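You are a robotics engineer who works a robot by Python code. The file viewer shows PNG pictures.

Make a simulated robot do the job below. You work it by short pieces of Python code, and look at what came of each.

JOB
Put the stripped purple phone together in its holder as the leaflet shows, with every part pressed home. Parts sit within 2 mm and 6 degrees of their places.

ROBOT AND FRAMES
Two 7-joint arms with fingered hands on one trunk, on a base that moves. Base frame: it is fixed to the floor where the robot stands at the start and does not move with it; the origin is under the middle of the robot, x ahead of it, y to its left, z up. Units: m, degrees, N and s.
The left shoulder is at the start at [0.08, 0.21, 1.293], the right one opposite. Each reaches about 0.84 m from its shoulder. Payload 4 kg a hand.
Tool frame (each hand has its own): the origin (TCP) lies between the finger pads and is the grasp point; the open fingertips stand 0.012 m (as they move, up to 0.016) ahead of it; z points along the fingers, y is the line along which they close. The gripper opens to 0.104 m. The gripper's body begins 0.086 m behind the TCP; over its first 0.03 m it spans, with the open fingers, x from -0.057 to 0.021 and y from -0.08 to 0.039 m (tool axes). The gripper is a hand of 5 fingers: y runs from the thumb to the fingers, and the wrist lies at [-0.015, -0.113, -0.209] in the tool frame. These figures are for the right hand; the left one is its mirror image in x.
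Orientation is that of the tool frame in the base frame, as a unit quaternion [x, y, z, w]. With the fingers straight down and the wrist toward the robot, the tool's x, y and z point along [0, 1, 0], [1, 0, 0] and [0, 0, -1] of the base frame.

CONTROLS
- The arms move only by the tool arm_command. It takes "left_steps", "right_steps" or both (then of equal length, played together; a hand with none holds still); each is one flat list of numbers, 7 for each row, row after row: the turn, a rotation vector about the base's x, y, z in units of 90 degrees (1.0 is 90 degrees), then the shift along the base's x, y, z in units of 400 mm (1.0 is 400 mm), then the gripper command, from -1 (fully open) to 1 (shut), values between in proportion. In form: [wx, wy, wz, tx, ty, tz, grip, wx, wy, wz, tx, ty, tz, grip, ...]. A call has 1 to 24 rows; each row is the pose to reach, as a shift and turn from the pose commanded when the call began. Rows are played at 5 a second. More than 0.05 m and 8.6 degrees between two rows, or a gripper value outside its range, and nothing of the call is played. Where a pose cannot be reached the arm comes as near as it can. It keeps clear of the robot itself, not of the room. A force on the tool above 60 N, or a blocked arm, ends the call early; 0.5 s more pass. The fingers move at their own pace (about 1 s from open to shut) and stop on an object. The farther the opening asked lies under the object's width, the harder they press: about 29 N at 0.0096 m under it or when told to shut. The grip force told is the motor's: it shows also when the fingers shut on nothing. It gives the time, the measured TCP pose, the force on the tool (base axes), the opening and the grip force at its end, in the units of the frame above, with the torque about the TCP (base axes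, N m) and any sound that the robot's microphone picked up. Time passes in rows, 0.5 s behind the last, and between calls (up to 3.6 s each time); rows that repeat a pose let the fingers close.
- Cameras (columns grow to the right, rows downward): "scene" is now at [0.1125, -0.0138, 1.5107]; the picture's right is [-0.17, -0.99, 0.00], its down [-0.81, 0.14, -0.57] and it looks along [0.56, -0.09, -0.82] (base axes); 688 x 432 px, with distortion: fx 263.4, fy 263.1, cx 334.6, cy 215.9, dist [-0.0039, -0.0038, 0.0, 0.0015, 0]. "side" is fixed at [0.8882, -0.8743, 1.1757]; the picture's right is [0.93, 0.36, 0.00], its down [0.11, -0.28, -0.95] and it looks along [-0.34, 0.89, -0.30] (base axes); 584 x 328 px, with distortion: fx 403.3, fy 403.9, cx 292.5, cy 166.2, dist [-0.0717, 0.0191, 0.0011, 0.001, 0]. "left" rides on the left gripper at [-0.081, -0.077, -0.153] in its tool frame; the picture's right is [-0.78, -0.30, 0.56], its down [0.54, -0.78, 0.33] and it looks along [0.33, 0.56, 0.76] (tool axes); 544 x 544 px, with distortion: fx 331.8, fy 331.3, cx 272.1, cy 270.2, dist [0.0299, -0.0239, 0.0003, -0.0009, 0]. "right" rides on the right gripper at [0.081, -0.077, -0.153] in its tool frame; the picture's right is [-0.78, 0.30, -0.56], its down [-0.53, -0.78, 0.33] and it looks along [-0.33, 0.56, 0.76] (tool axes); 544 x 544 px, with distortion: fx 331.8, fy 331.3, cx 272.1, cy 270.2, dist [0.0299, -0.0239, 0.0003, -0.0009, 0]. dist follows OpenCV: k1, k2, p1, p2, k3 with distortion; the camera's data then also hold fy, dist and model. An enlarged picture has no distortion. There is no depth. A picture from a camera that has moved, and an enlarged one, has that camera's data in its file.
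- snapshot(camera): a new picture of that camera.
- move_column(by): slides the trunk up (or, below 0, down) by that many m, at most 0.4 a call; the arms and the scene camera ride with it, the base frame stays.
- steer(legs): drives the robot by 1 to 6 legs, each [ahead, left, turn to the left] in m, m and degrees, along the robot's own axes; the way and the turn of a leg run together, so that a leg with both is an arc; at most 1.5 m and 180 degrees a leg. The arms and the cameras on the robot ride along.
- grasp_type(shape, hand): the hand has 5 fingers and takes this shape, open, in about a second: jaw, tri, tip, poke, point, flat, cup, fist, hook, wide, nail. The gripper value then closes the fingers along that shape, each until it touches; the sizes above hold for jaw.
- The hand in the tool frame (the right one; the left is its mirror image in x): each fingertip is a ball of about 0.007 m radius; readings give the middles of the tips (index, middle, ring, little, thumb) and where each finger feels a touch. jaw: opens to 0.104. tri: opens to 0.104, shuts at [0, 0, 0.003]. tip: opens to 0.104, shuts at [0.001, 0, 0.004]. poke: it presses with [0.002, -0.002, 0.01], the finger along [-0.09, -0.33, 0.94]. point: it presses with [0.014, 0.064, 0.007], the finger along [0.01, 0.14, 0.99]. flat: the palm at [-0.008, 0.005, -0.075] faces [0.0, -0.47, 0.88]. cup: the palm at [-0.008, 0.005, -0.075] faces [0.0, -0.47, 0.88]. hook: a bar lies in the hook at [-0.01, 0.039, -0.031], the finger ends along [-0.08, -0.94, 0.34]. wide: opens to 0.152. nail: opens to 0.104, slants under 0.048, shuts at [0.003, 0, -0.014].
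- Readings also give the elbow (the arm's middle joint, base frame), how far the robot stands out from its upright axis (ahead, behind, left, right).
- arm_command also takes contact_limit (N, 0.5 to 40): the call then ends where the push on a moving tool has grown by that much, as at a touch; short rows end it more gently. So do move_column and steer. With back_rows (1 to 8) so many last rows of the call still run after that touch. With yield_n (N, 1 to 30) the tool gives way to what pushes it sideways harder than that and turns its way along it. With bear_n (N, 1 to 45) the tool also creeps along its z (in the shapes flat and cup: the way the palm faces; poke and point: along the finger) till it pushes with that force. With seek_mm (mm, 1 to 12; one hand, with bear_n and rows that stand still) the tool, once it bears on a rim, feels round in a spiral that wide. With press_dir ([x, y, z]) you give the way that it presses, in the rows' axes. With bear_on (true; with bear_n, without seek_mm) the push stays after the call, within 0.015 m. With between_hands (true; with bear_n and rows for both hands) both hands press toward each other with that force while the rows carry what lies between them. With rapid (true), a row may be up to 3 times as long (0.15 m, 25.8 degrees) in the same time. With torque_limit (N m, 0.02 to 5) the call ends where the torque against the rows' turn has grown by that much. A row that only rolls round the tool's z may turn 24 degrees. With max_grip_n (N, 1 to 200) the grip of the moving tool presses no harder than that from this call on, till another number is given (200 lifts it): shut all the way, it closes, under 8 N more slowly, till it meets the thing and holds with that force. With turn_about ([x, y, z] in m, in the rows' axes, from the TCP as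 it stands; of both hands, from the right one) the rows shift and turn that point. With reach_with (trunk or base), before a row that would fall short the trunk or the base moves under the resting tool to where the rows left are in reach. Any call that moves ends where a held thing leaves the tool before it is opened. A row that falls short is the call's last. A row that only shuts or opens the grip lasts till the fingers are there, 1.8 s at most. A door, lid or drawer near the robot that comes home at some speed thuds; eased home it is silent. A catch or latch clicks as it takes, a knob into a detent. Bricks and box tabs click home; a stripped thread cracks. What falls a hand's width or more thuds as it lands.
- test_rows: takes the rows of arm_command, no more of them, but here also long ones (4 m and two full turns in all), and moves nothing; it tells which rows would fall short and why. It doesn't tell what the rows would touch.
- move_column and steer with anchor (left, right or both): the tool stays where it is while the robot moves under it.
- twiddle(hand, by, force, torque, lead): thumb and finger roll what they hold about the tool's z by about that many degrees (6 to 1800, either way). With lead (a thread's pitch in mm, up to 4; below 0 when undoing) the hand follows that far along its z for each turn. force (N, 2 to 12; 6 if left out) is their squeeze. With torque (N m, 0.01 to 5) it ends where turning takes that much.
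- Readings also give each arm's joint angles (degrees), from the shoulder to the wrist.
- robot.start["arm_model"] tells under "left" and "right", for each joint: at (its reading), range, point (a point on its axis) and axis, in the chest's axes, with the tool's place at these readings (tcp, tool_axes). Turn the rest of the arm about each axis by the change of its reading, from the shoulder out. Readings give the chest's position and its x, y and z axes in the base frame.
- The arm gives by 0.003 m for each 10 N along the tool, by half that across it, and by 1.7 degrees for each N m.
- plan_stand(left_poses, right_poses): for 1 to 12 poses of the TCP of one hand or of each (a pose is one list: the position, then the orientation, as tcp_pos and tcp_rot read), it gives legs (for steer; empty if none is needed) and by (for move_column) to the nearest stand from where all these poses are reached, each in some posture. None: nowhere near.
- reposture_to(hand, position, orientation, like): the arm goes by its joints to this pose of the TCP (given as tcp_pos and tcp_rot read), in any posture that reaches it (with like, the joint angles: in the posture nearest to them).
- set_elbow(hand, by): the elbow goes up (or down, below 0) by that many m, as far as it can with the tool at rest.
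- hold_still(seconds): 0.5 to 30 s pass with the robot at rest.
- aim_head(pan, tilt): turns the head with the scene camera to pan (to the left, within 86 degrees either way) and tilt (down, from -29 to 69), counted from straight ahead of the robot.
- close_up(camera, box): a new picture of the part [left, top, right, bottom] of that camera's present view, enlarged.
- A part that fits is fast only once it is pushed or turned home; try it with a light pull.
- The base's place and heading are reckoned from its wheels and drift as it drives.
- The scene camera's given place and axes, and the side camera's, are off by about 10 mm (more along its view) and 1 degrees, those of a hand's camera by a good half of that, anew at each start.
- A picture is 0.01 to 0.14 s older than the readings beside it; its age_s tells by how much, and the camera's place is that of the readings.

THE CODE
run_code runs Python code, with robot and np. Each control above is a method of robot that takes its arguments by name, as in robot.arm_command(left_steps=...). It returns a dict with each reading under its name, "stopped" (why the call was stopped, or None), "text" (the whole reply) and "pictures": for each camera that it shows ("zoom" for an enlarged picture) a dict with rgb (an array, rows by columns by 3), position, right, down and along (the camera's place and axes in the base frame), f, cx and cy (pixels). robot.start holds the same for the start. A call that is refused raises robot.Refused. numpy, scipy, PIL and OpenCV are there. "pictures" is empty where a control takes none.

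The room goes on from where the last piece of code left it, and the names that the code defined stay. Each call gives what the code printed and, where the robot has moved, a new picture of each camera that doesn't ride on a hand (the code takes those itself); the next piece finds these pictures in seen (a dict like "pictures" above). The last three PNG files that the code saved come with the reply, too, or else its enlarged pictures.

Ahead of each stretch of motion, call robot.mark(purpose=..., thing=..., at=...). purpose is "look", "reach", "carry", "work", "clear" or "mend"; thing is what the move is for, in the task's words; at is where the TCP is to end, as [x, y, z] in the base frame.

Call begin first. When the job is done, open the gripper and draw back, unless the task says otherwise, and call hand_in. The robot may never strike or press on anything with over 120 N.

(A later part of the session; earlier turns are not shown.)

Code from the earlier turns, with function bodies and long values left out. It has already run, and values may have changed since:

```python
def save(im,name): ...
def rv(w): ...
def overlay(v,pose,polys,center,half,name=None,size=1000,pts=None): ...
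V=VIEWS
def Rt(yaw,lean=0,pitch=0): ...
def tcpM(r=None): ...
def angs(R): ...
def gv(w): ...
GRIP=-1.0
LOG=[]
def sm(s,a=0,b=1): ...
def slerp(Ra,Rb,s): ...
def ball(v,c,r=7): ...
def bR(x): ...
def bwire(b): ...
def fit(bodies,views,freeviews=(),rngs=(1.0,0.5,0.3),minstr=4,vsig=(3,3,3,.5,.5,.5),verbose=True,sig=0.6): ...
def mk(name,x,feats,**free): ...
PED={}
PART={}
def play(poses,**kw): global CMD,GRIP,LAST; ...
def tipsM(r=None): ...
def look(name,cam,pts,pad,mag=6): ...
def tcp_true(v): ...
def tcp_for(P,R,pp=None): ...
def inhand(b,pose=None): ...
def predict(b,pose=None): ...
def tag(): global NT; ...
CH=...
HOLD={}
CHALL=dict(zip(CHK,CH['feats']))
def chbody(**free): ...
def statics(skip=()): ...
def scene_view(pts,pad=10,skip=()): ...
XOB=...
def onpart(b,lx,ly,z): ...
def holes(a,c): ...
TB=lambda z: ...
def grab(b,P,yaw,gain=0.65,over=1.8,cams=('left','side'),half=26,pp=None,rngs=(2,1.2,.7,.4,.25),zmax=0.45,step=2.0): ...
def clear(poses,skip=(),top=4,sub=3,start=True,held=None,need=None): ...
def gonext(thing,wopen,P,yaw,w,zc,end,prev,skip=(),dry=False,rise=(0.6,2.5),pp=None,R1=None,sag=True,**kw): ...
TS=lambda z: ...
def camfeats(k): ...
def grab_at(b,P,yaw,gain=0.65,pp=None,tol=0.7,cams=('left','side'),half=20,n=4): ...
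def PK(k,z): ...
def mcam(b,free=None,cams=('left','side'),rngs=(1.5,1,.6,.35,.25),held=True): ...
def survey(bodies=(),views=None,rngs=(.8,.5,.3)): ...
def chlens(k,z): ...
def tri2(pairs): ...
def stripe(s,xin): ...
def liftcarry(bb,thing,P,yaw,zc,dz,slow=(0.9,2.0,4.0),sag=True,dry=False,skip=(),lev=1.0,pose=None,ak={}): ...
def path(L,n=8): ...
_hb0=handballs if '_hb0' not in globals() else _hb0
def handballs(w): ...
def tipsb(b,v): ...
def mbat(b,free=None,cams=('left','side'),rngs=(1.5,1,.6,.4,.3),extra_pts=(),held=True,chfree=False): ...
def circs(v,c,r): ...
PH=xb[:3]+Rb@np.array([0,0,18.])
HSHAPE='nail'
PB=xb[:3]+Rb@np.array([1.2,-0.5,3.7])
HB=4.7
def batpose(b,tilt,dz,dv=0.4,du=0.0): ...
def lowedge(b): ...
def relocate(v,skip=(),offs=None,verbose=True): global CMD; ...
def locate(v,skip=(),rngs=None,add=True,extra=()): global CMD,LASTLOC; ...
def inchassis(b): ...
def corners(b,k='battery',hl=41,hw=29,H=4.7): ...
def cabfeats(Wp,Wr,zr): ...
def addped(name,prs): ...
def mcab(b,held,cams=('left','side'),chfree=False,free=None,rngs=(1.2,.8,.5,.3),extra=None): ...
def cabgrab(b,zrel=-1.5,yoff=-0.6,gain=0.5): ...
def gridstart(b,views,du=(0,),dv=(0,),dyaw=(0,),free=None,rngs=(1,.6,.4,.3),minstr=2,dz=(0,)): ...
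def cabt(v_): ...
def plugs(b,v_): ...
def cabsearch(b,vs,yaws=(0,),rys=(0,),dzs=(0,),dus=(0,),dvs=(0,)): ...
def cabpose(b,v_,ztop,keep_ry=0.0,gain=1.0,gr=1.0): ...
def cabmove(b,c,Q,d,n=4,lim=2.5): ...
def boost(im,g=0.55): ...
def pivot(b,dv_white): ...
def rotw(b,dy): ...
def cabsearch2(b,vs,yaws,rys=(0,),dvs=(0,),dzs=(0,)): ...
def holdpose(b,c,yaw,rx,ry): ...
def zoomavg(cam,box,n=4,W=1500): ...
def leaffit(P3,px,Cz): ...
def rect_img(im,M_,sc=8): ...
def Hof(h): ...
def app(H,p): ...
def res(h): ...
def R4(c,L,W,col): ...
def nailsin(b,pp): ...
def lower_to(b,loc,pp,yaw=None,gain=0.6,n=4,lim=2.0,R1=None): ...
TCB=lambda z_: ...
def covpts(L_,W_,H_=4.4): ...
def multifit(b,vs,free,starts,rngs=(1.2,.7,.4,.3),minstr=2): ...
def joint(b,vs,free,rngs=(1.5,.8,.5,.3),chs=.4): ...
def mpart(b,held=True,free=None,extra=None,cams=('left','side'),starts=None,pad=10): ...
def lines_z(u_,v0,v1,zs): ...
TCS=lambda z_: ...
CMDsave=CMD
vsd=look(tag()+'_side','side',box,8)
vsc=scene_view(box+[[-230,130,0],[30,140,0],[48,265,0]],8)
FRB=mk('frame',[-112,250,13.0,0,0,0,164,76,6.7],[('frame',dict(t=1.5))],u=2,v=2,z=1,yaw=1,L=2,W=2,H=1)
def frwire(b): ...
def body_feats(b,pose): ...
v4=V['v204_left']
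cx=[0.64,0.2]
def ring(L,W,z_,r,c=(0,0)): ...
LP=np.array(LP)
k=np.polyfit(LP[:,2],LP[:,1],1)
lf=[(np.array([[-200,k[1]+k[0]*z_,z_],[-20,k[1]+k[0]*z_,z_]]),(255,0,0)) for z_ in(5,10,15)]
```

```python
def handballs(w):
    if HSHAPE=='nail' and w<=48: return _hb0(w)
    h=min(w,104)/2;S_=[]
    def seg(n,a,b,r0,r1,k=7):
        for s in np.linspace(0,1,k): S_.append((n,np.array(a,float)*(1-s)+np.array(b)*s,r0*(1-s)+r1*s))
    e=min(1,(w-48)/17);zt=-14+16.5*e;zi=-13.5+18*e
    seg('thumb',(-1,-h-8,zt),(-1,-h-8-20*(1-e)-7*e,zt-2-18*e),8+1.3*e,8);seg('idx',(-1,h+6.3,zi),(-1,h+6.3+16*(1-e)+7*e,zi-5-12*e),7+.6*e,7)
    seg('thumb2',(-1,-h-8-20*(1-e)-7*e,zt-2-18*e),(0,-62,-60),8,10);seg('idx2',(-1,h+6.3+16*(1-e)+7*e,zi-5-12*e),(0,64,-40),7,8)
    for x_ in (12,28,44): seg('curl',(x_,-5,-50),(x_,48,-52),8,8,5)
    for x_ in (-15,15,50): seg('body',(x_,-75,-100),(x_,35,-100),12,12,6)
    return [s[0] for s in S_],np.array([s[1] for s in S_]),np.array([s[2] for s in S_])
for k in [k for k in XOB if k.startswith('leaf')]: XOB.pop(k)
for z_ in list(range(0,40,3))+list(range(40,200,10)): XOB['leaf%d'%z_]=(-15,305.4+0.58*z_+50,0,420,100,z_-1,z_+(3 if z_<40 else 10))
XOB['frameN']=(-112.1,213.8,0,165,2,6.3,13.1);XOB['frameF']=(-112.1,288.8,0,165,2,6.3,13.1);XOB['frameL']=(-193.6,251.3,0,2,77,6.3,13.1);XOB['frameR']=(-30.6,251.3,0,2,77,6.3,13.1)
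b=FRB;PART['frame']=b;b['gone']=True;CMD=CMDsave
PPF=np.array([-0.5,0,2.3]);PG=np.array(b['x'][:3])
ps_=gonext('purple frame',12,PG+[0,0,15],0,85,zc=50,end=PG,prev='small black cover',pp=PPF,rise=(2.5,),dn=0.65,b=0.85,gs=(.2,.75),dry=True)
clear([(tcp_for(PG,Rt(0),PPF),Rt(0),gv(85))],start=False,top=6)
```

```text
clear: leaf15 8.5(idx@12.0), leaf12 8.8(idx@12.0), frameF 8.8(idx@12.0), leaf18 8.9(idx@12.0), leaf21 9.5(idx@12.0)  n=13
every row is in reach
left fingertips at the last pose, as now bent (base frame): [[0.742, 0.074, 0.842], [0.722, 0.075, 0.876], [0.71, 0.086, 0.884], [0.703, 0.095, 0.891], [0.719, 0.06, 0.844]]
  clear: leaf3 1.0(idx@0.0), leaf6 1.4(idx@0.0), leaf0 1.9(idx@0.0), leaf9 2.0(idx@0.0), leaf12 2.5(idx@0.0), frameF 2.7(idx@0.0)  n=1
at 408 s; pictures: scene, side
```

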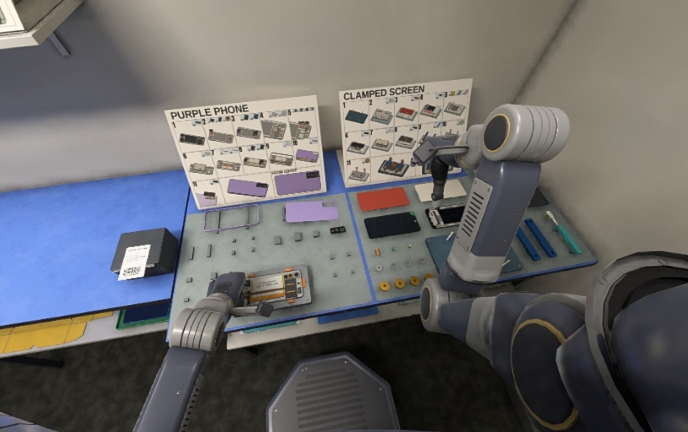

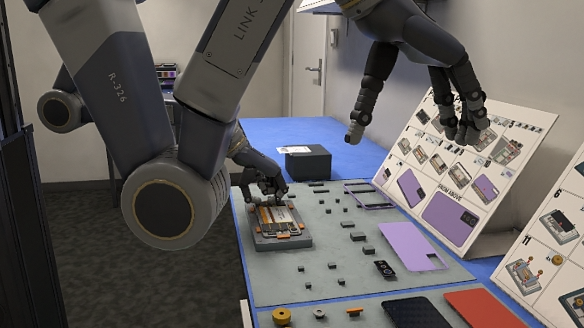

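```python
gonext('purple frame',12,PG+[0,-0.5,15],0,84,zc=50,end=PG,prev='small black cover',pp=PPF,rise=(2.5,),dn=0.65,b=0.85,gs=(.2,.75))
pts=[np.array(p_,float) for p_ in ([-110,165,9],[-44,165,9],[-44,125,9],[-110,125,9],[14,137,6],[44,262,8],[-180,150,6])]
def mframe(b,held,cams=('left','side'),free=None,extra=None,starts=None,ch=False,rngs=(1.5,.8,.5,.3)):
    if held: predict(b)
    ex=list(pts if extra is None else extra);L_,W_=b['x'][6:8];P4=[onpart(b,a,c,b['x'][2]+dz) for a in(-L_/2-2,L_/2+2) for c in(-W_/2-2,W_/2+2) for dz in(0,-8)]
    t=tipsM();tg=tag();vl=look(tg+'_left','left',[t[0],t[4]]+P4+ex,8);vs=[vl];vl['pose0']=vl['pose']
    if 'side' in cams: vs.append(look(tg+'_side','side',P4+[t[0]+[0,0,15],t[4]+[0,0,15]]+(ex if ch else []),8))
    if 'scene' in cams: vs.append(scene_view(P4+ex,8,skip=[b['name']]))
    for v in vs: v['occ']=[(t[0],8),(t[4],9.5)]
    st=[s_ for s_ in statics([b['name']]) if s_['name']!='chassis'];fv=[v for v in vs if v['cam']!='side'];best=None;c0=list(CH['x']);pz,Rz=vl['pose0']
    for a in((0,0,0),(0,0,-1.5),(0,0,1.5),(1.5,0,0),(-1.5,0,0),(0,1.5,0),(0,-1.5,0)):
        vl['pose']=(pz+np.array(a,float),Rz);CH['x']=list(c0)
        s=fit(st+[chbody(u=.25,v=.25,yaw=.15) if ch else chbody()],vs,fv,rngs=rngs,minstr=2,vsig=(1.5,1.5,1.5,.2,.2,.2),verbose=False)
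        sc=np.sum(np.exp(-(s.fun[:-6*len(fv)]/0.7)**2))
        if best is None or sc>best[0]: best=(sc,[v['pose'] for v in vs],list(CH['x']))
    for v,p_ in zip(vs,best[1]): v['pose']=p_
    CH['x']=best[2];globals()['CMD']=tcp_true(vl);vl['tips']=CMD[0]+np.array(vl['read']['left_fingertips'])*1000@CMD[1].T
    print('   true tcp',np.round(CMD[0],2),np.round(angs(CMD[1]),2),'read-true',np.round(tcpM(vl['read'])[0]-CMD[0],2),'chassis',np.round(CH['x'][:4],2),'score %.0f'%best[0])
    if held: predict(b)
    multifit(b,vs,free or dict(u=1,v=1,z=1,yaw=1,rx=1,ry=1),starts or [(0,0,0)])
    if held: inhand(b)
    tipsb(b,vl)
    if ch: inchassis(b)
    return vs
def fpics(vs,b,half=92,size=1300,center=None,extra=()):
    for v,f in ((vs[1],'a.png'),(vs[0],'b.png')):
        t=vs[0]['tips'];L=[(ball(v,t[0],7),(255,0,255)),(ball(v,t[4],8),(255,0,255))]
        overlay(v,v['pose'],L+frwire(b)+list(extra),b['x'][:3] if center is None else center,half*(0.75 if v['cam']=='side' else 1),f,size)
vs=mframe(b,False,free=dict(u=.3,v=.3,z=.3,yaw=.3));fpics(vs,b)
```

```text
clear: frameF 8.2(idx@12.0), leaf15 9.3(idx@12.0), leaf12 9.5(idx@12.0), frameN 9.7(thumb@12.0), leaf18 9.8(idx@12.0)  n=13
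t=411.7 stop: None | tcp [-115.77  248.59   28.85] ang [ 0.28  0.25 -0.63] F [-1.1 -0.1  0.5] w 82.4 gf 0.1 idx [-0.4 48.7  3.6] th [  0.6 -50.    2.7]
   > left joints allow a turn about the tool's z of: [80.0, -90.0]
    err [-3.14 -2.2  -1.5 ] [-0.63  0.25  0.28]
   true tcp [-115.19  248.87   28.94] [ 0.29  0.19 -0.78] read-true [-0.58 -0.28 -0.08] chassis [ 0.72  0.29 21.85 -0.06] score 373
frame    [-111.74  251.1    13.26    0.05    0.      0.    165.     77.      6.7 ] sd [0.01 0.01 0.02 0.02] v219_left:79/1.15 v219_side:296/0.22
   score 256
   tips in part: idx [-3.3 46.4 11.4] mid [-11.8  -5.1  61.9] th [ -3.8 -52.3  13.7]
at 412 s; pictures: scene, side, a.png, b.png
```

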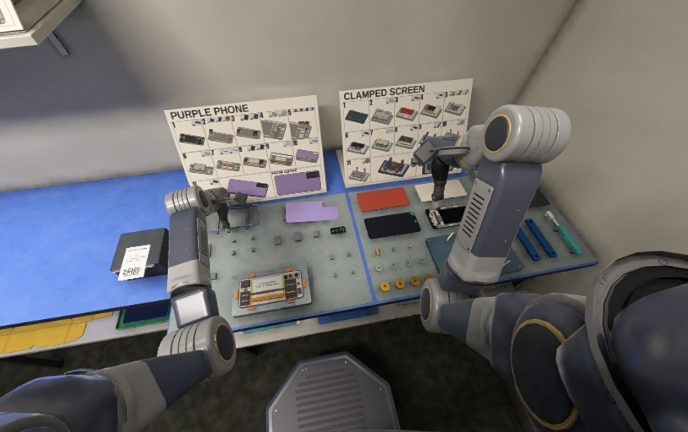

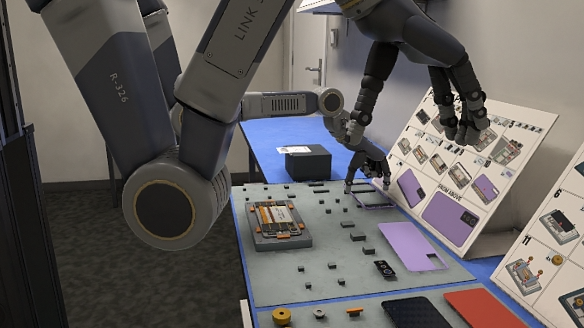

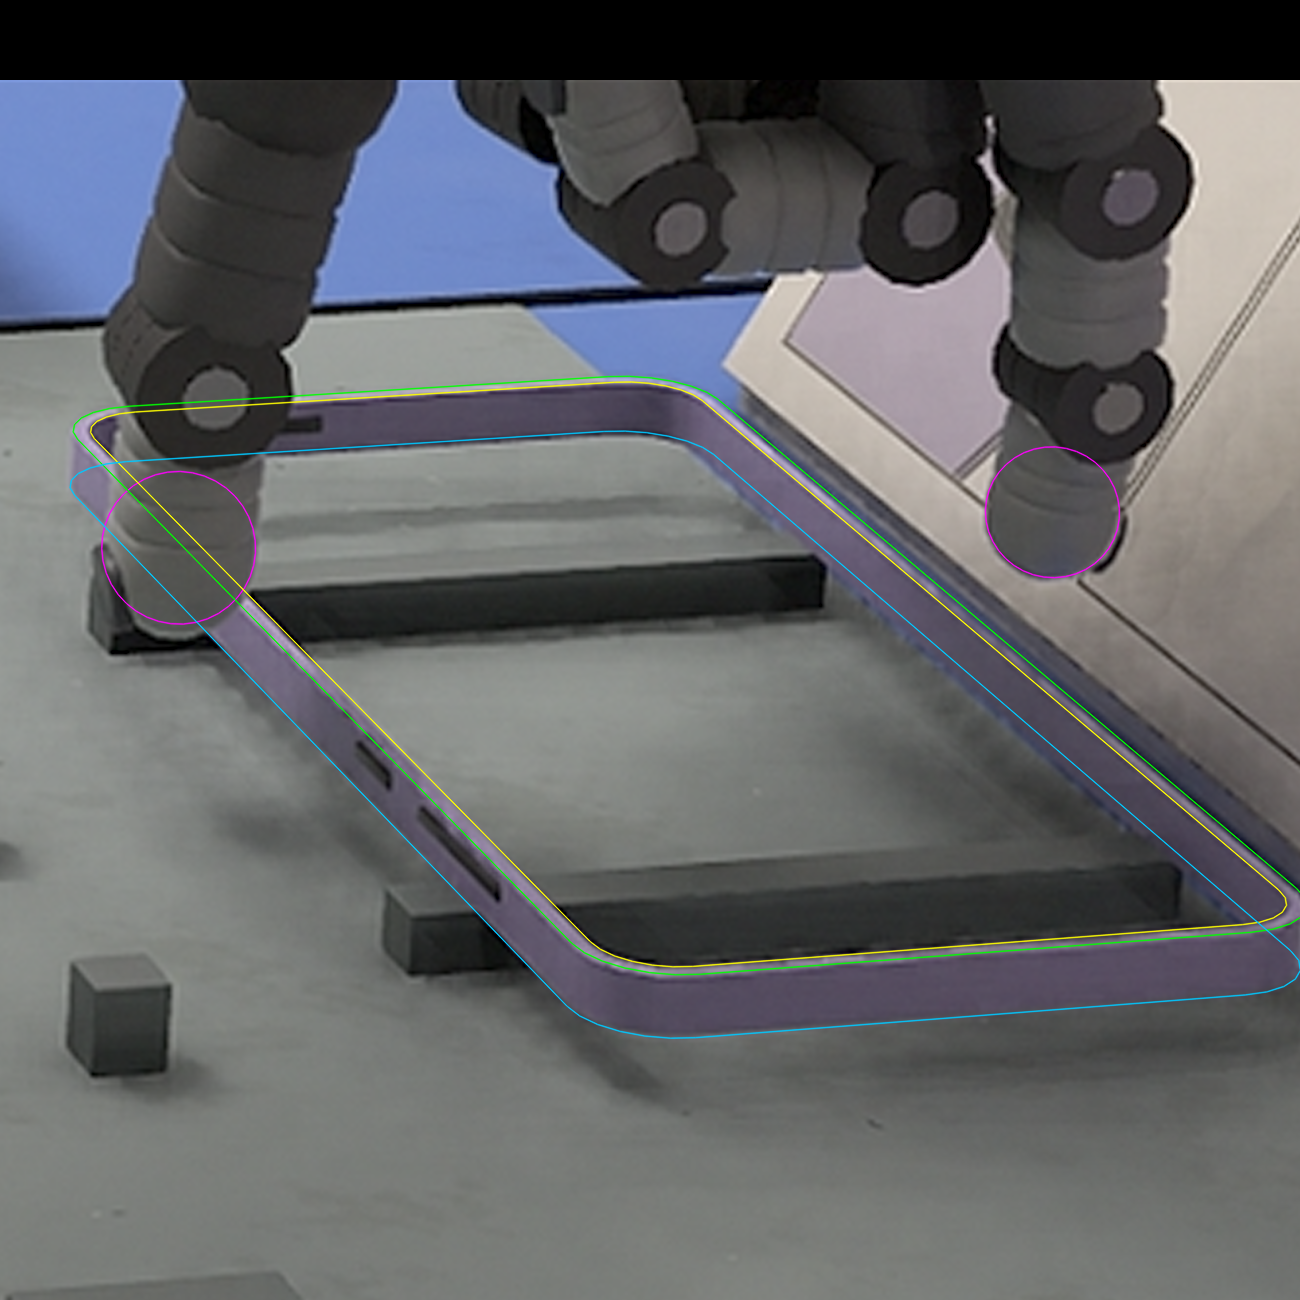

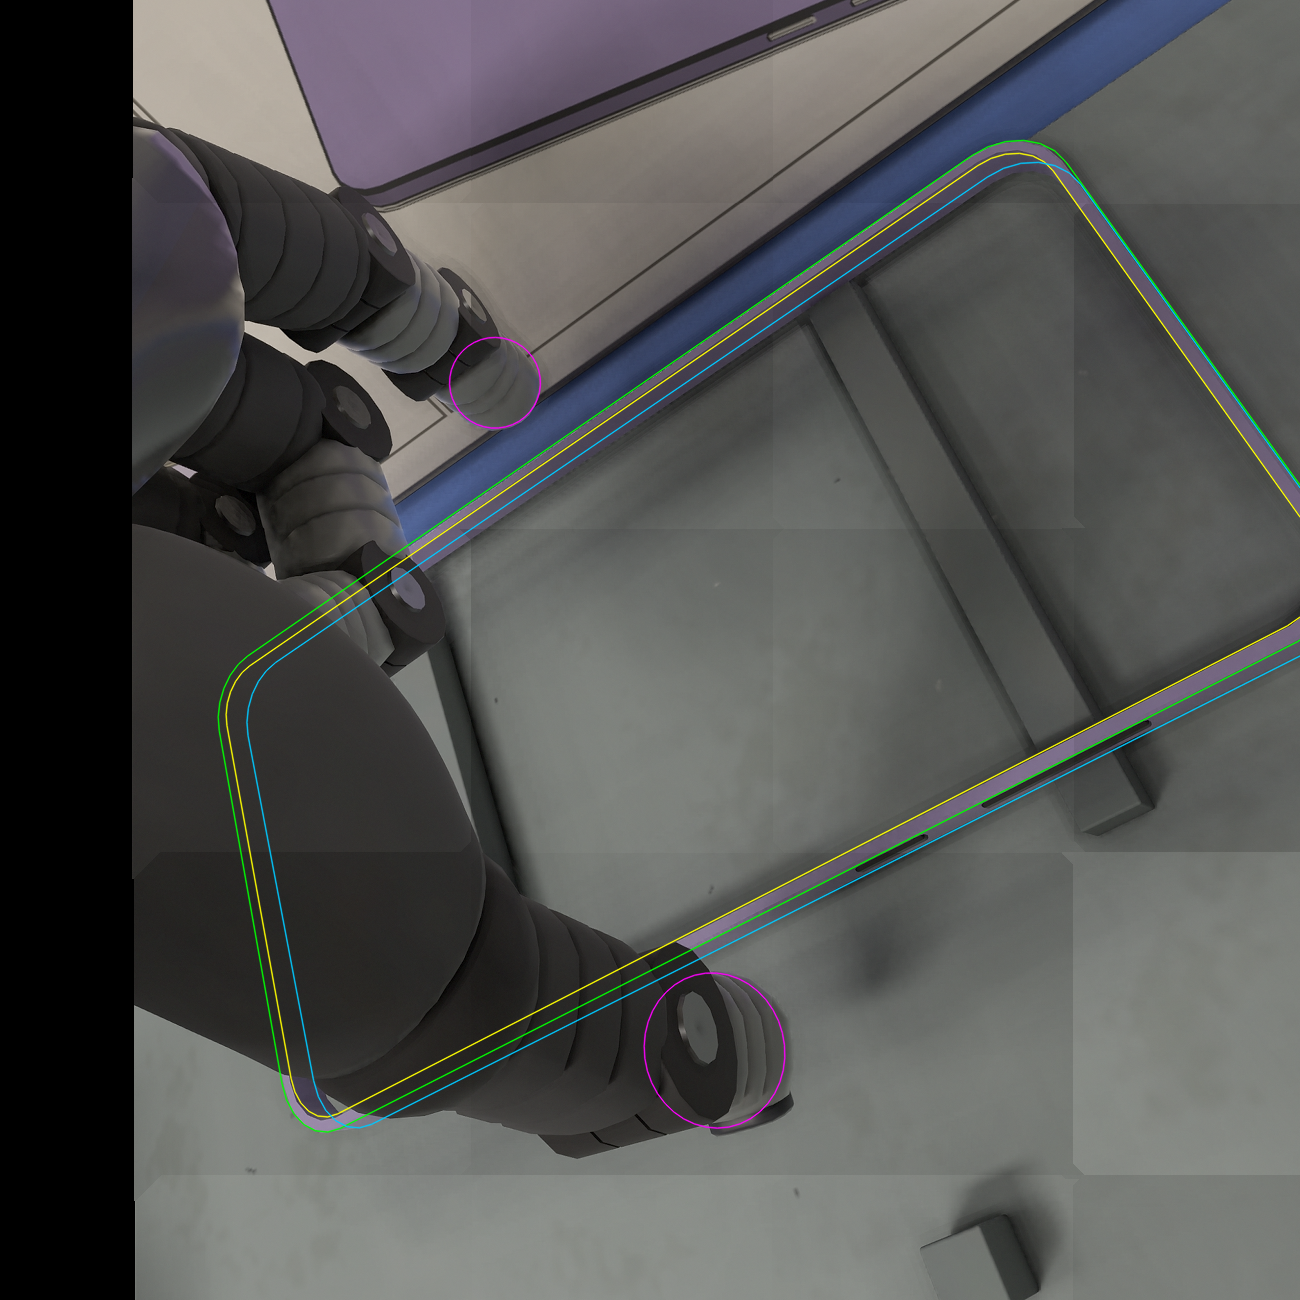

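```python
vl=vs[0]
def mosaic(v,b,locs,half=8,size=450,extra=()):
    x=np.array(b['x']);ims=[overlay(v,v['pose'],frwire(b)+list(extra),x[:3]+bR(x)@np.array(l,float),half,size=size,pts=np.concatenate(v['obs']) if v.get('obs') else None) for l in locs]
    while len(ims)%3: ims.append(0*ims[0])
    return np.vstack([np.hstack(ims[i:i+3]) for i in range(0,len(ims),3)])
save(mosaic(vl,b,[(10,-38,-2),(75,-36,-2),(82,0,-2),(78,35,-2),(0,38,-3),(-79,-35,-2)]),'a.png')
```

```text
at 412 s; pictures: a.png
```

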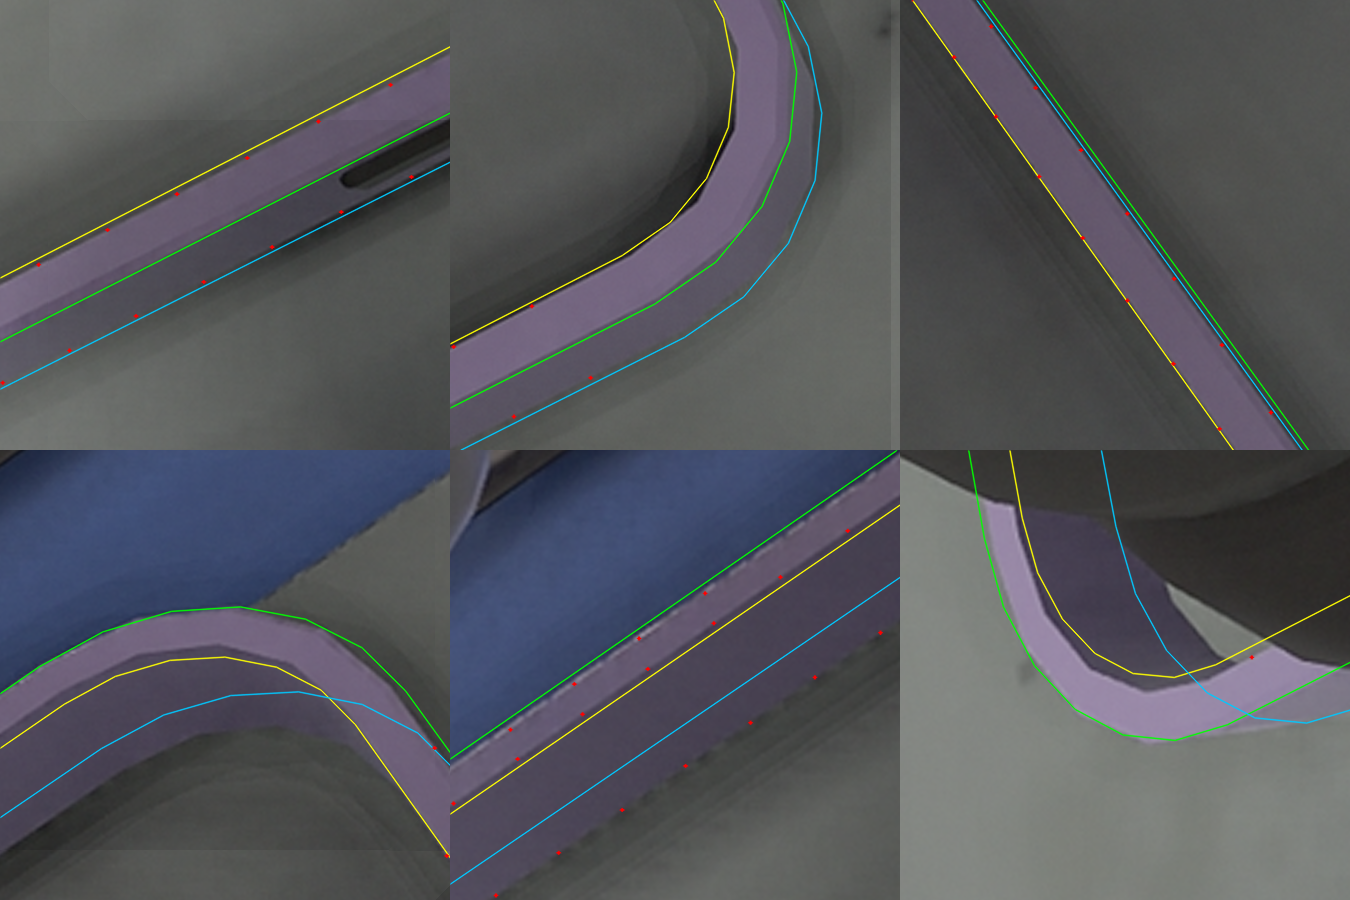

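```python
best=None
for tw in (1.5,1.6,1.7,1.8):
    b['x']=[-112,251.3,13.05,0.05,0,0,164.6,76.6,6.7];b['feats']=[('frame',dict(t=tw,bev=0.08))];b['free']=dict(u=1,v=1,z=.5,yaw=1,L=1,W=1,H=.5)
    s=fit([b],[vl,vs[1],vsc],rngs=(.8,.5,.3),minstr=2,verbose=False);s2=fit([b],[vl,vs[1],vsc],rngs=(.3,),minstr=2)
    print(tw,np.sum(np.exp(-(s2.fun[:-7]/0.7)**2)))
```

```text
frame    [-112.05  251.25   13.04    0.19    0.      0.    164.83   76.69    6.74] sd [0.02 0.02 0.03 0.01 0.05 0.02 0.02] v219_left:144/0.31 v219_side:283/0.32 v218_scene:348/0.33
1.5 492.1820688515319
frame    [-111.98  251.14   13.15    0.14    0.      0.    164.92   76.94    6.7 ] sd [0.02 0.02 0.03 0.01 0.05 0.02 0.02] v219_left:142/0.46 v219_side:280/0.29 v218_scene:364/0.25
1.6 510.1450866317499
frame    [-111.99  251.22   13.12    0.14    0.      0.    165.08   77.03    6.71] sd [0.02 0.02 0.03 0.01 0.04 0.02 0.02] v219_left:168/0.43 v219_side:283/0.26 v218_scene:364/0.22
1.7 553.4639203132243
frame    [-112.    251.25   13.09    0.12    0.      0.    165.18   77.17    6.64] sd [0.02 0.01 0.03 0.01 0.04 0.02 0.02] v219_left:164/0.34 v219_side:281/0.23 v218_scene:364/0.18
1.8 601.6717716658636
at 412 s; pictures: none, as the robot has not moved
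```

```python
b['x'][6:9]=[165,77,6.7];b['feats']=[('frame',dict(t=1.68,bev=0.08))];b['free']=dict(u=1,v=1,z=.5,yaw=1);fit([b],[vl,vs[1],vsc],rngs=(.5,.3),minstr=2)
p0,Ra=CMD;R1=Rt(0.15,0.05,-0.15);d=np.array([3.4*0.75,1.9*0.7,-13.3]);n=6
play([(p0+np.r_[d[:2]*min(1,i/2.5),d[2]*sm(i/n)],slerp(Ra,R1,min(1,i/2.5)),GRIP) for i in range(1,n+1)],contact_limit=2.5)
vs=mframe(b,False,free=dict(u=.5,v=.5,z=.3,yaw=.3));fpics(vs,b)
```

```text
frame    [-111.96  251.2    13.13    0.14    0.      0.    165.     77.      6.7 ] sd [0.01 0.01 0.02 0.01] v219_left:168/0.48 v219_side:282/0.26 v218_scene:364/0.24
t=413.4 stop: None | tcp [-110.6   250.56   14.76] ang [ 0.28  0.01 -0.11] F [-0.3 -0.3 -0.5] w 82.4 gf 0.1 idx [-0.4 48.7  3.6] th [  0.6 -50.    2.7]
   > left joints allow a turn about the tool's z of: [80.0, -90.0]
    err [ 2.04  0.37 -0.88] [ 0.04 -0.04  0.13]
   true tcp [-111.79  250.51   14.48] [0.25 0.35 0.06] read-true [1.19 0.05 0.28] chassis [ 0.72  0.29 21.85 -0.06] score 363
frame    [-111.96  251.25   13.27    0.05    0.      0.    165.     77.      6.7 ] sd [0.01 0.01 0.02 0.01] v220_left:118/0.89 v220_side:257/0.46
   score 204
   tips in part: idx [ 0.4 48.  -2.3] mid [-8.  -4.3 47.4] th [ -0.3 -50.7  -1.5]
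at 413 s; pictures: scene, side, a.png, b.png
```

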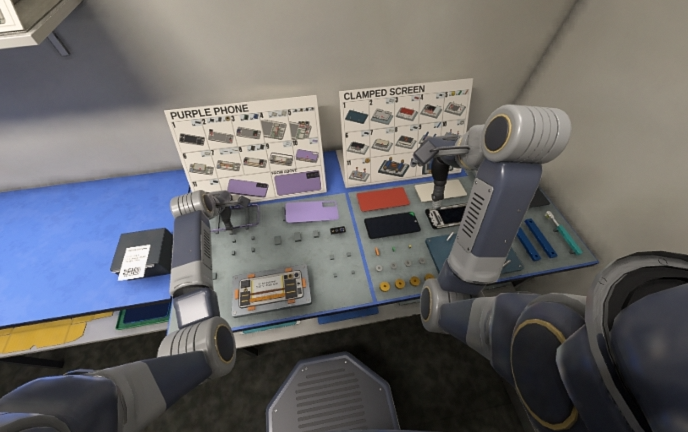

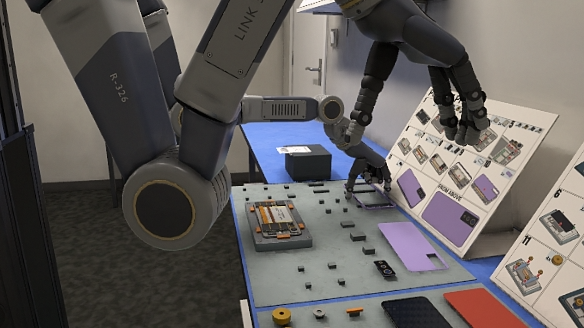

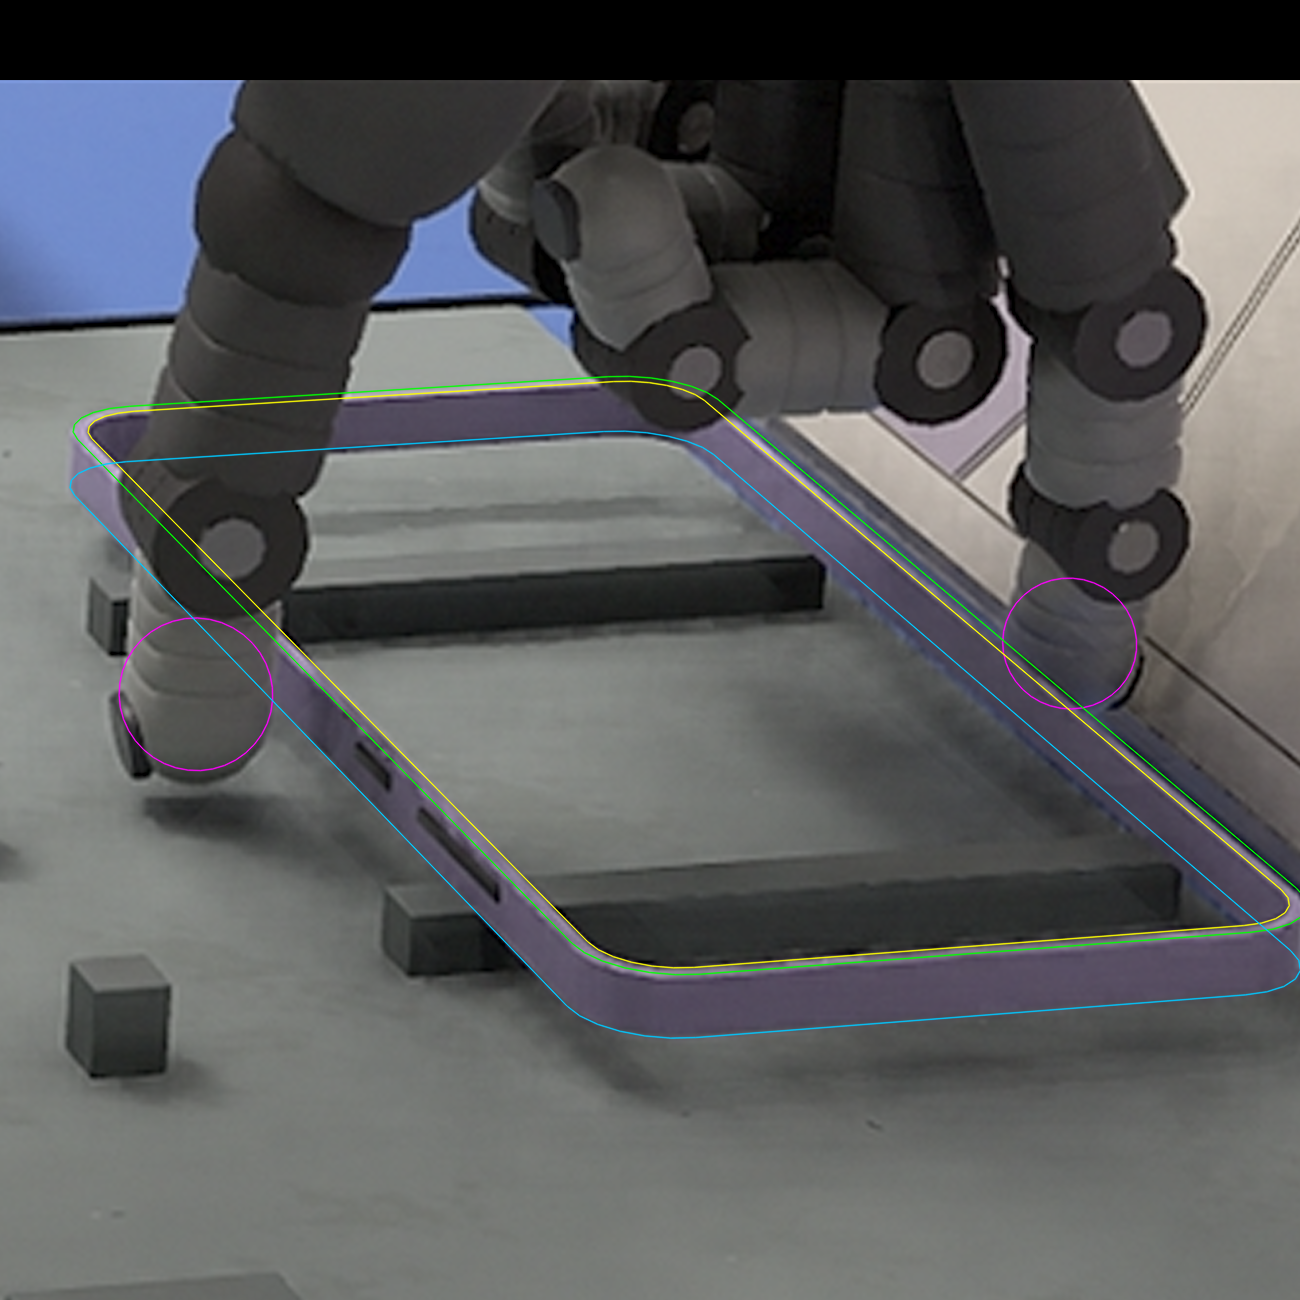

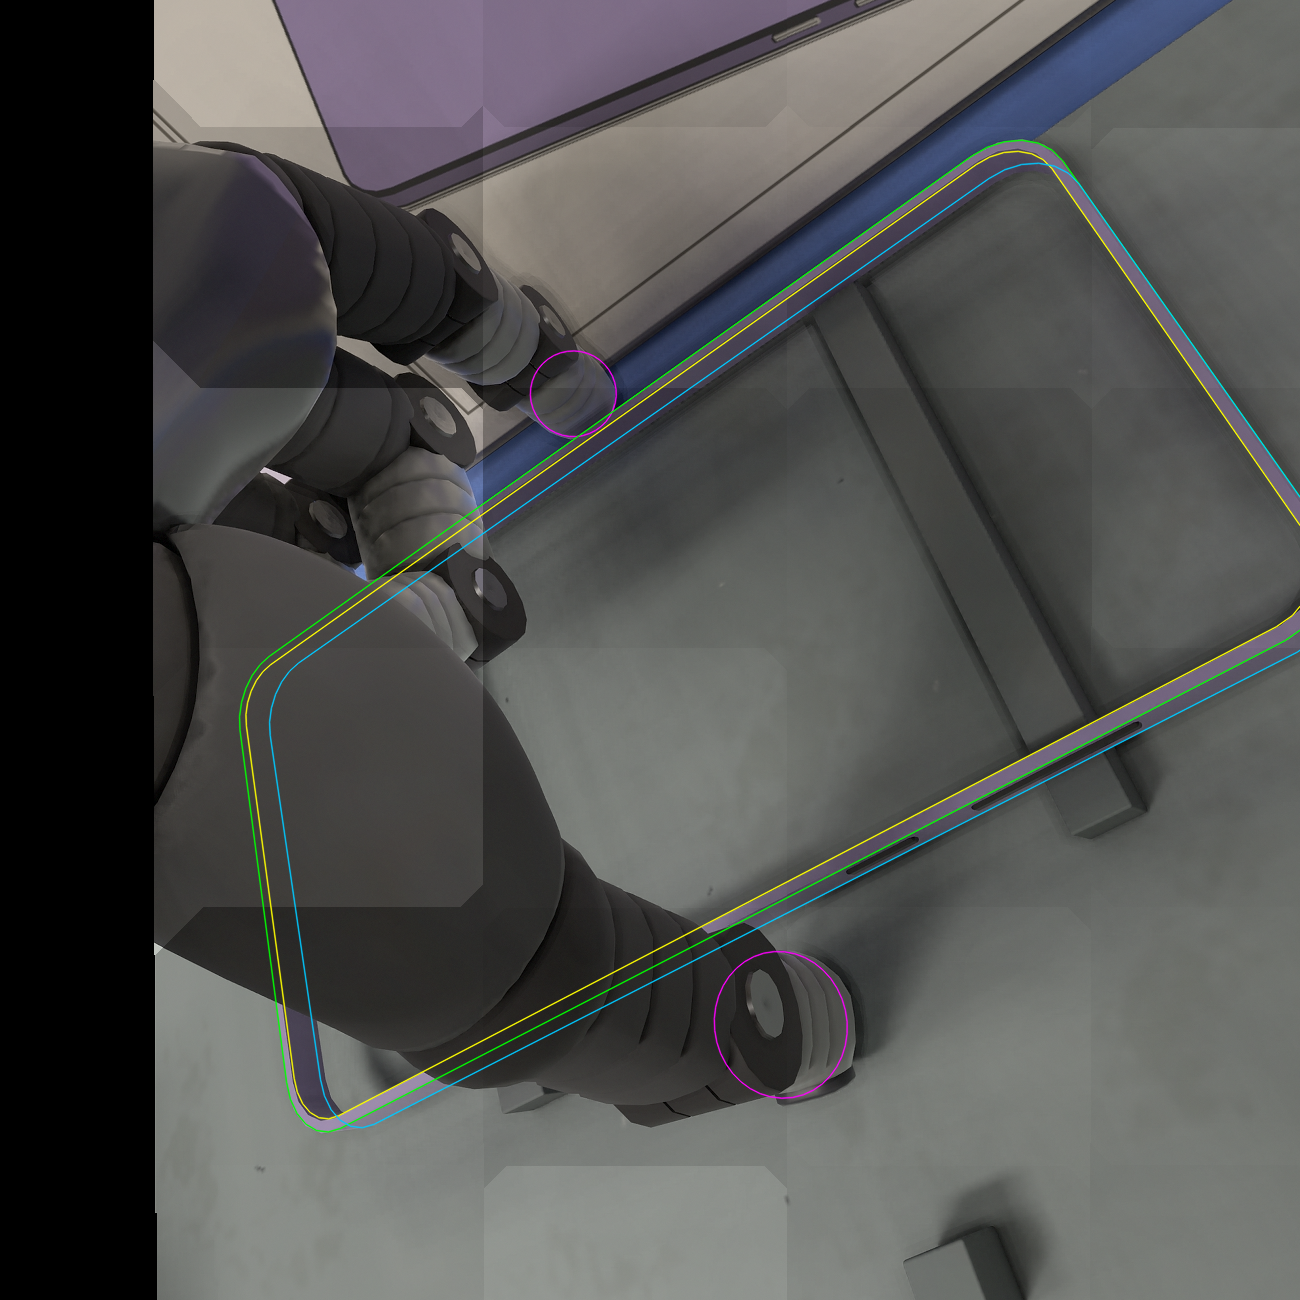

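```python
p0,Ra=CMD;p1=p0+[0,0,1.6]
play([(p1,Ra,GRIP),(p1,Ra,GRIP),(p1,Ra,1.0),(p1,Ra,1.0),(p1,Ra,1.0)],max_grip_n=5)
vs=mframe(b,False,free=dict(u=1,v=2,z=.5,yaw=1,rx=1,ry=.5),starts=[(0,dv,0,dy) for dv in(-1.5,0,1.5,3) for dy in(-1,0,1)]);inhand(b);fpics(vs,b)
```

```text
t=415.4 stop: None | tcp [-112.1   250.84   16.36] ang [ 0.28  0.01 -0.11] F [-0.  -0.6  0.1] w 74.6 gf 5.3 idx [ 0.2 40.1  0.3] th [ -0.3 -46.8   3. ]
   > left_mean force: [-0.17, -0.01, -0.05]
   > left_touch: [[0.0, 0.0354, 0.0016], -, -, -, [-0.0002, -0.041, 0.0025]]
   > left joints allow a turn about the tool's z of: [80.0, -90.0]
    err [-0.31  0.33  0.28] [-0.17 -0.34  0.04]
   true tcp [-111.79  250.49   16.66] [0.24 0.23 0.03] read-true [-0.31  0.35 -0.31] chassis [ 0.72  0.29 21.85 -0.06] score 309
frame    [-111.8   248.7    14.21    0.08    2.73    0.11  165.     77.      6.7 ] sd [0.02 0.02 0.03 0.02 0.03 0.03] v221_left:84/0.45 v221_side:218/0.21
   score 218
   tips in part: idx [-0.3 41.9  0.2] mid [-8.6  0.7 58. ] th [  0.4 -45.    1.6]
   in hand [ 0.01 -1.79  2.45]
at 415 s; pictures: scene, side, a.png, b.png
```

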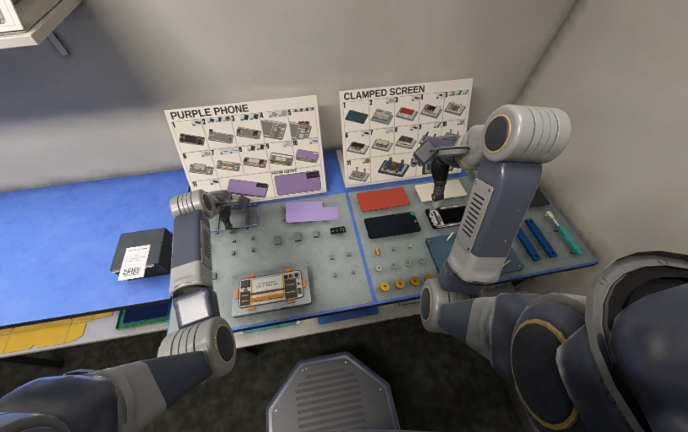

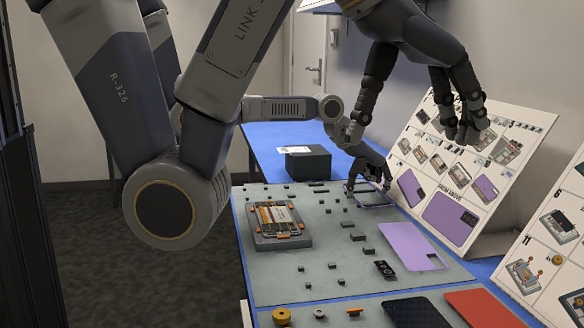

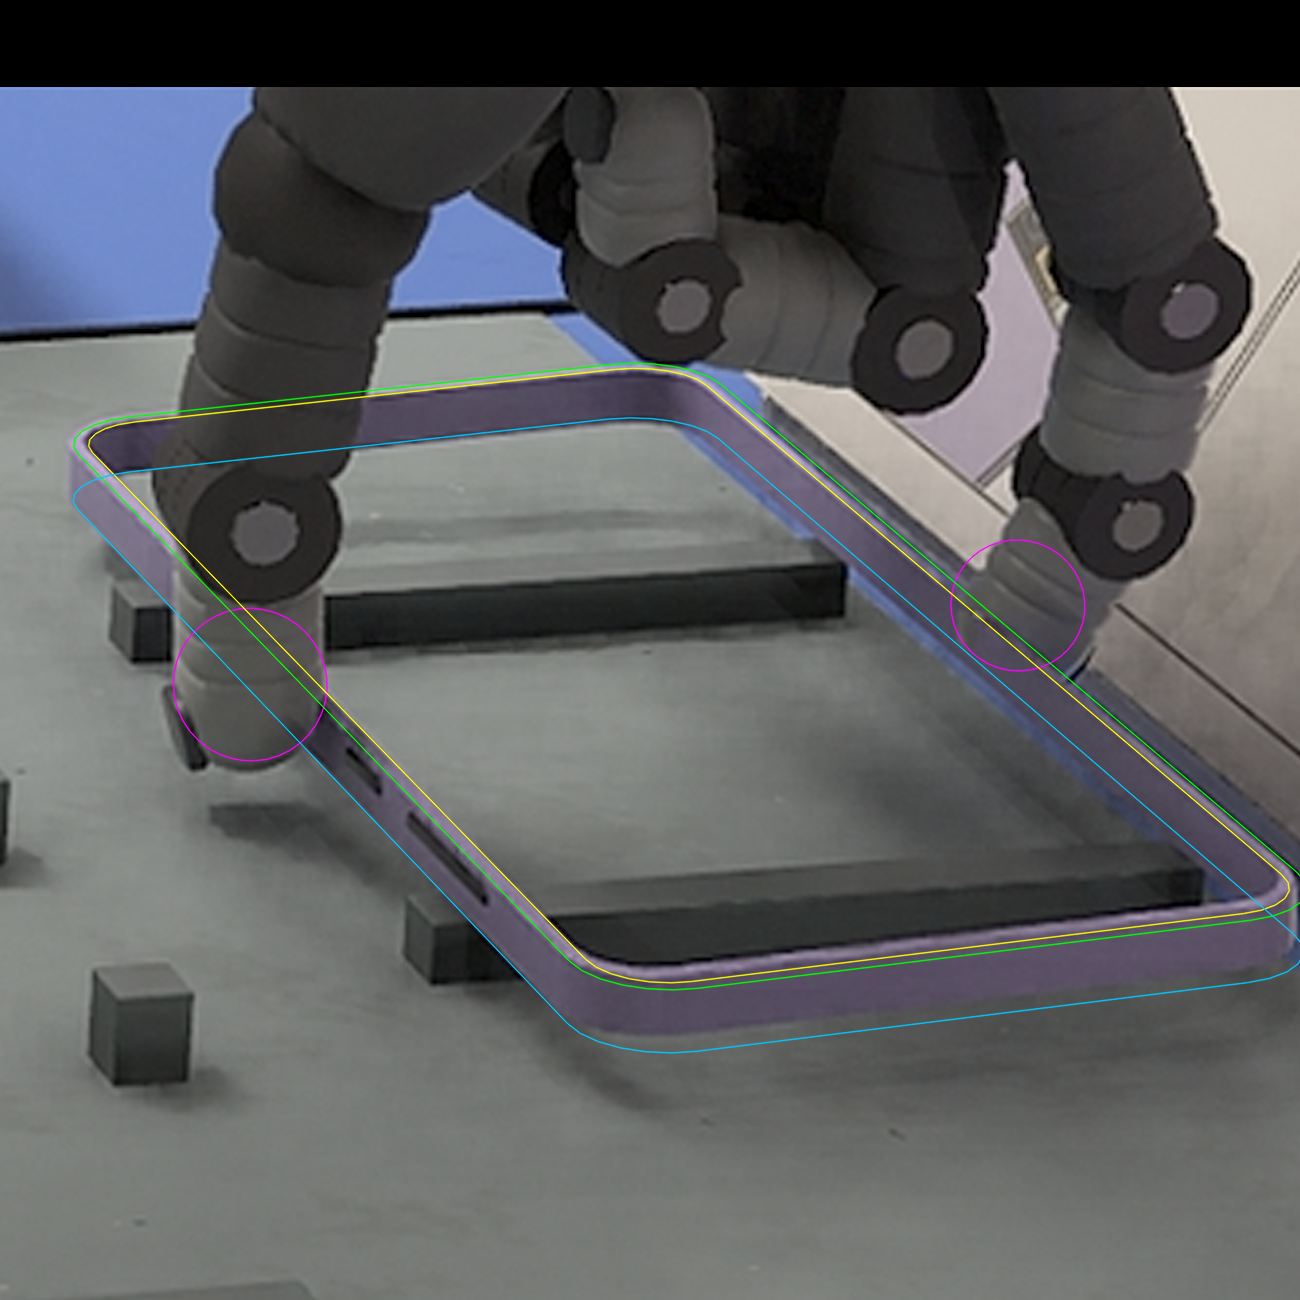

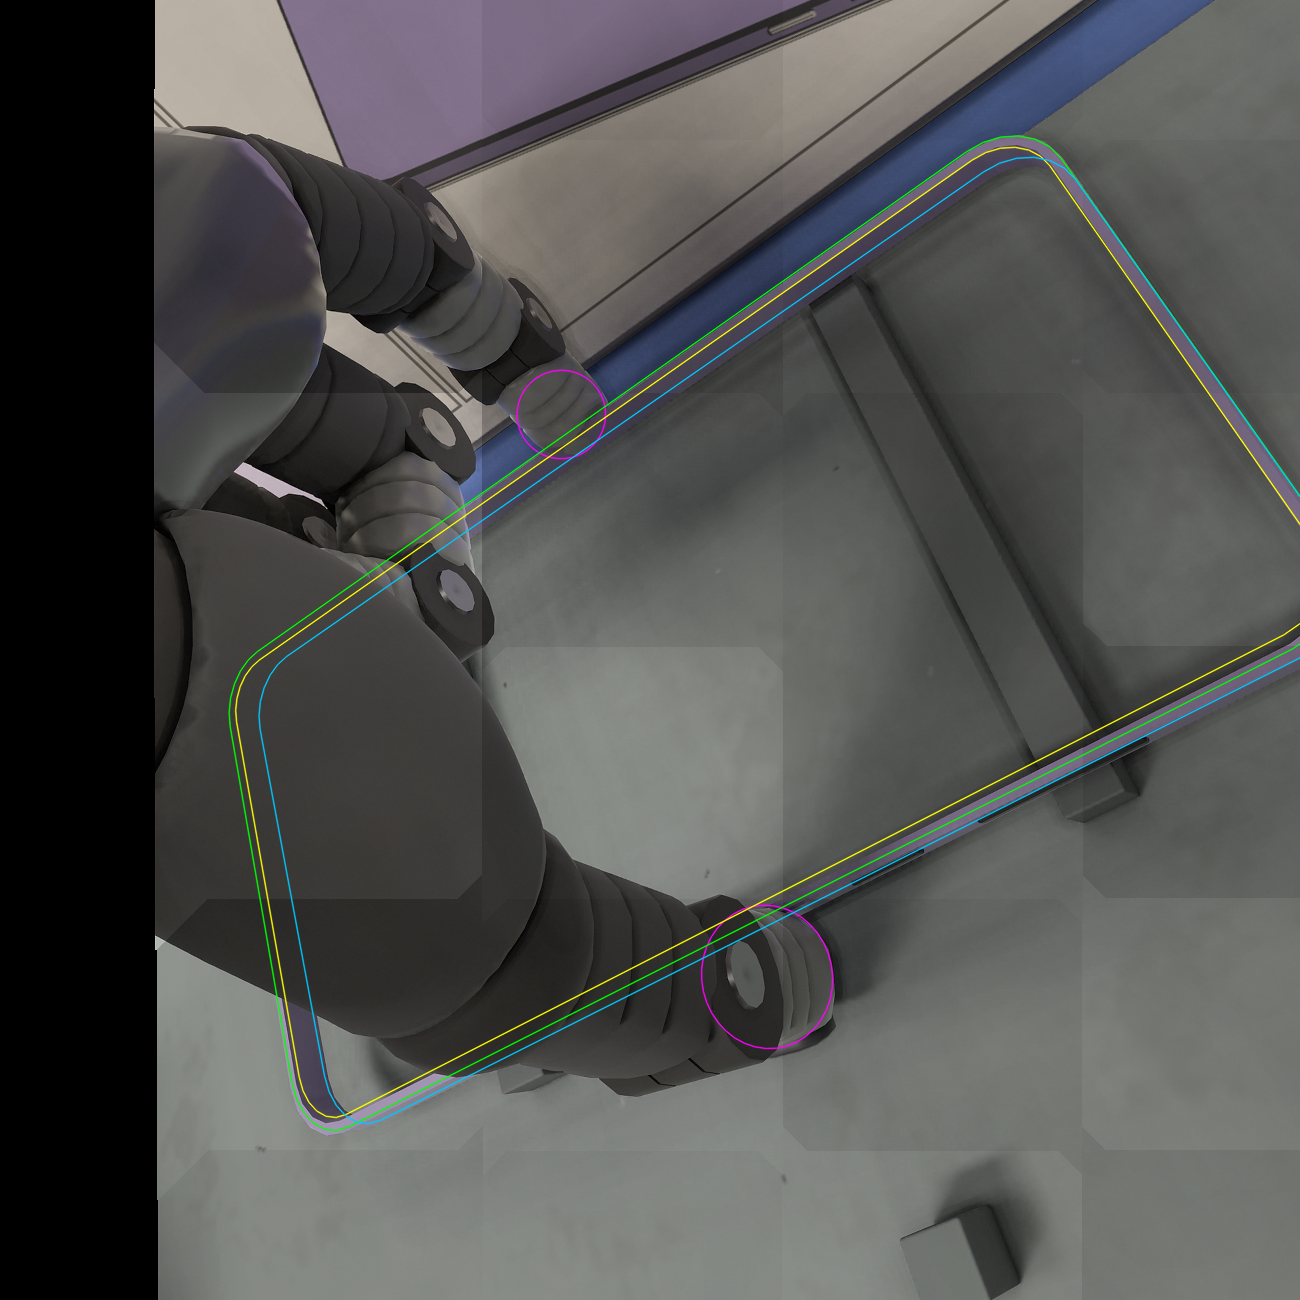

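```python
FR6=dict(u=1.5,v=1.5,z=1.5,yaw=1,rx=2,ry=2)
multifit(b,vs,FR6,[(0,dv,dz,0,rx,ry) for dv in(-1.2,0) for dz in(0,1) for rx in(0,.8) for ry in(0,-.7)],rngs=(2,1.2,.7,.4,.3));inhand(b);tipsb(b,vs[0]);fpics(vs,b)
```

```text
frame    [-111.8   247.86   15.07   -0.29    2.84   -0.41  165.     77.      6.7 ] sd [0.01 0.01 0.03 0.01 0.03 0.02] v221_left:84/1.22 v221_side:270/0.30
   score 208
   in hand [ 0.01 -2.63  1.59]
   tips in part: idx [-0.6 42.7 -0.8] mid [-8.   1.5 57.2] th [  0.7 -44.2   0.7]
at 415 s; pictures: a.png, b.png
```

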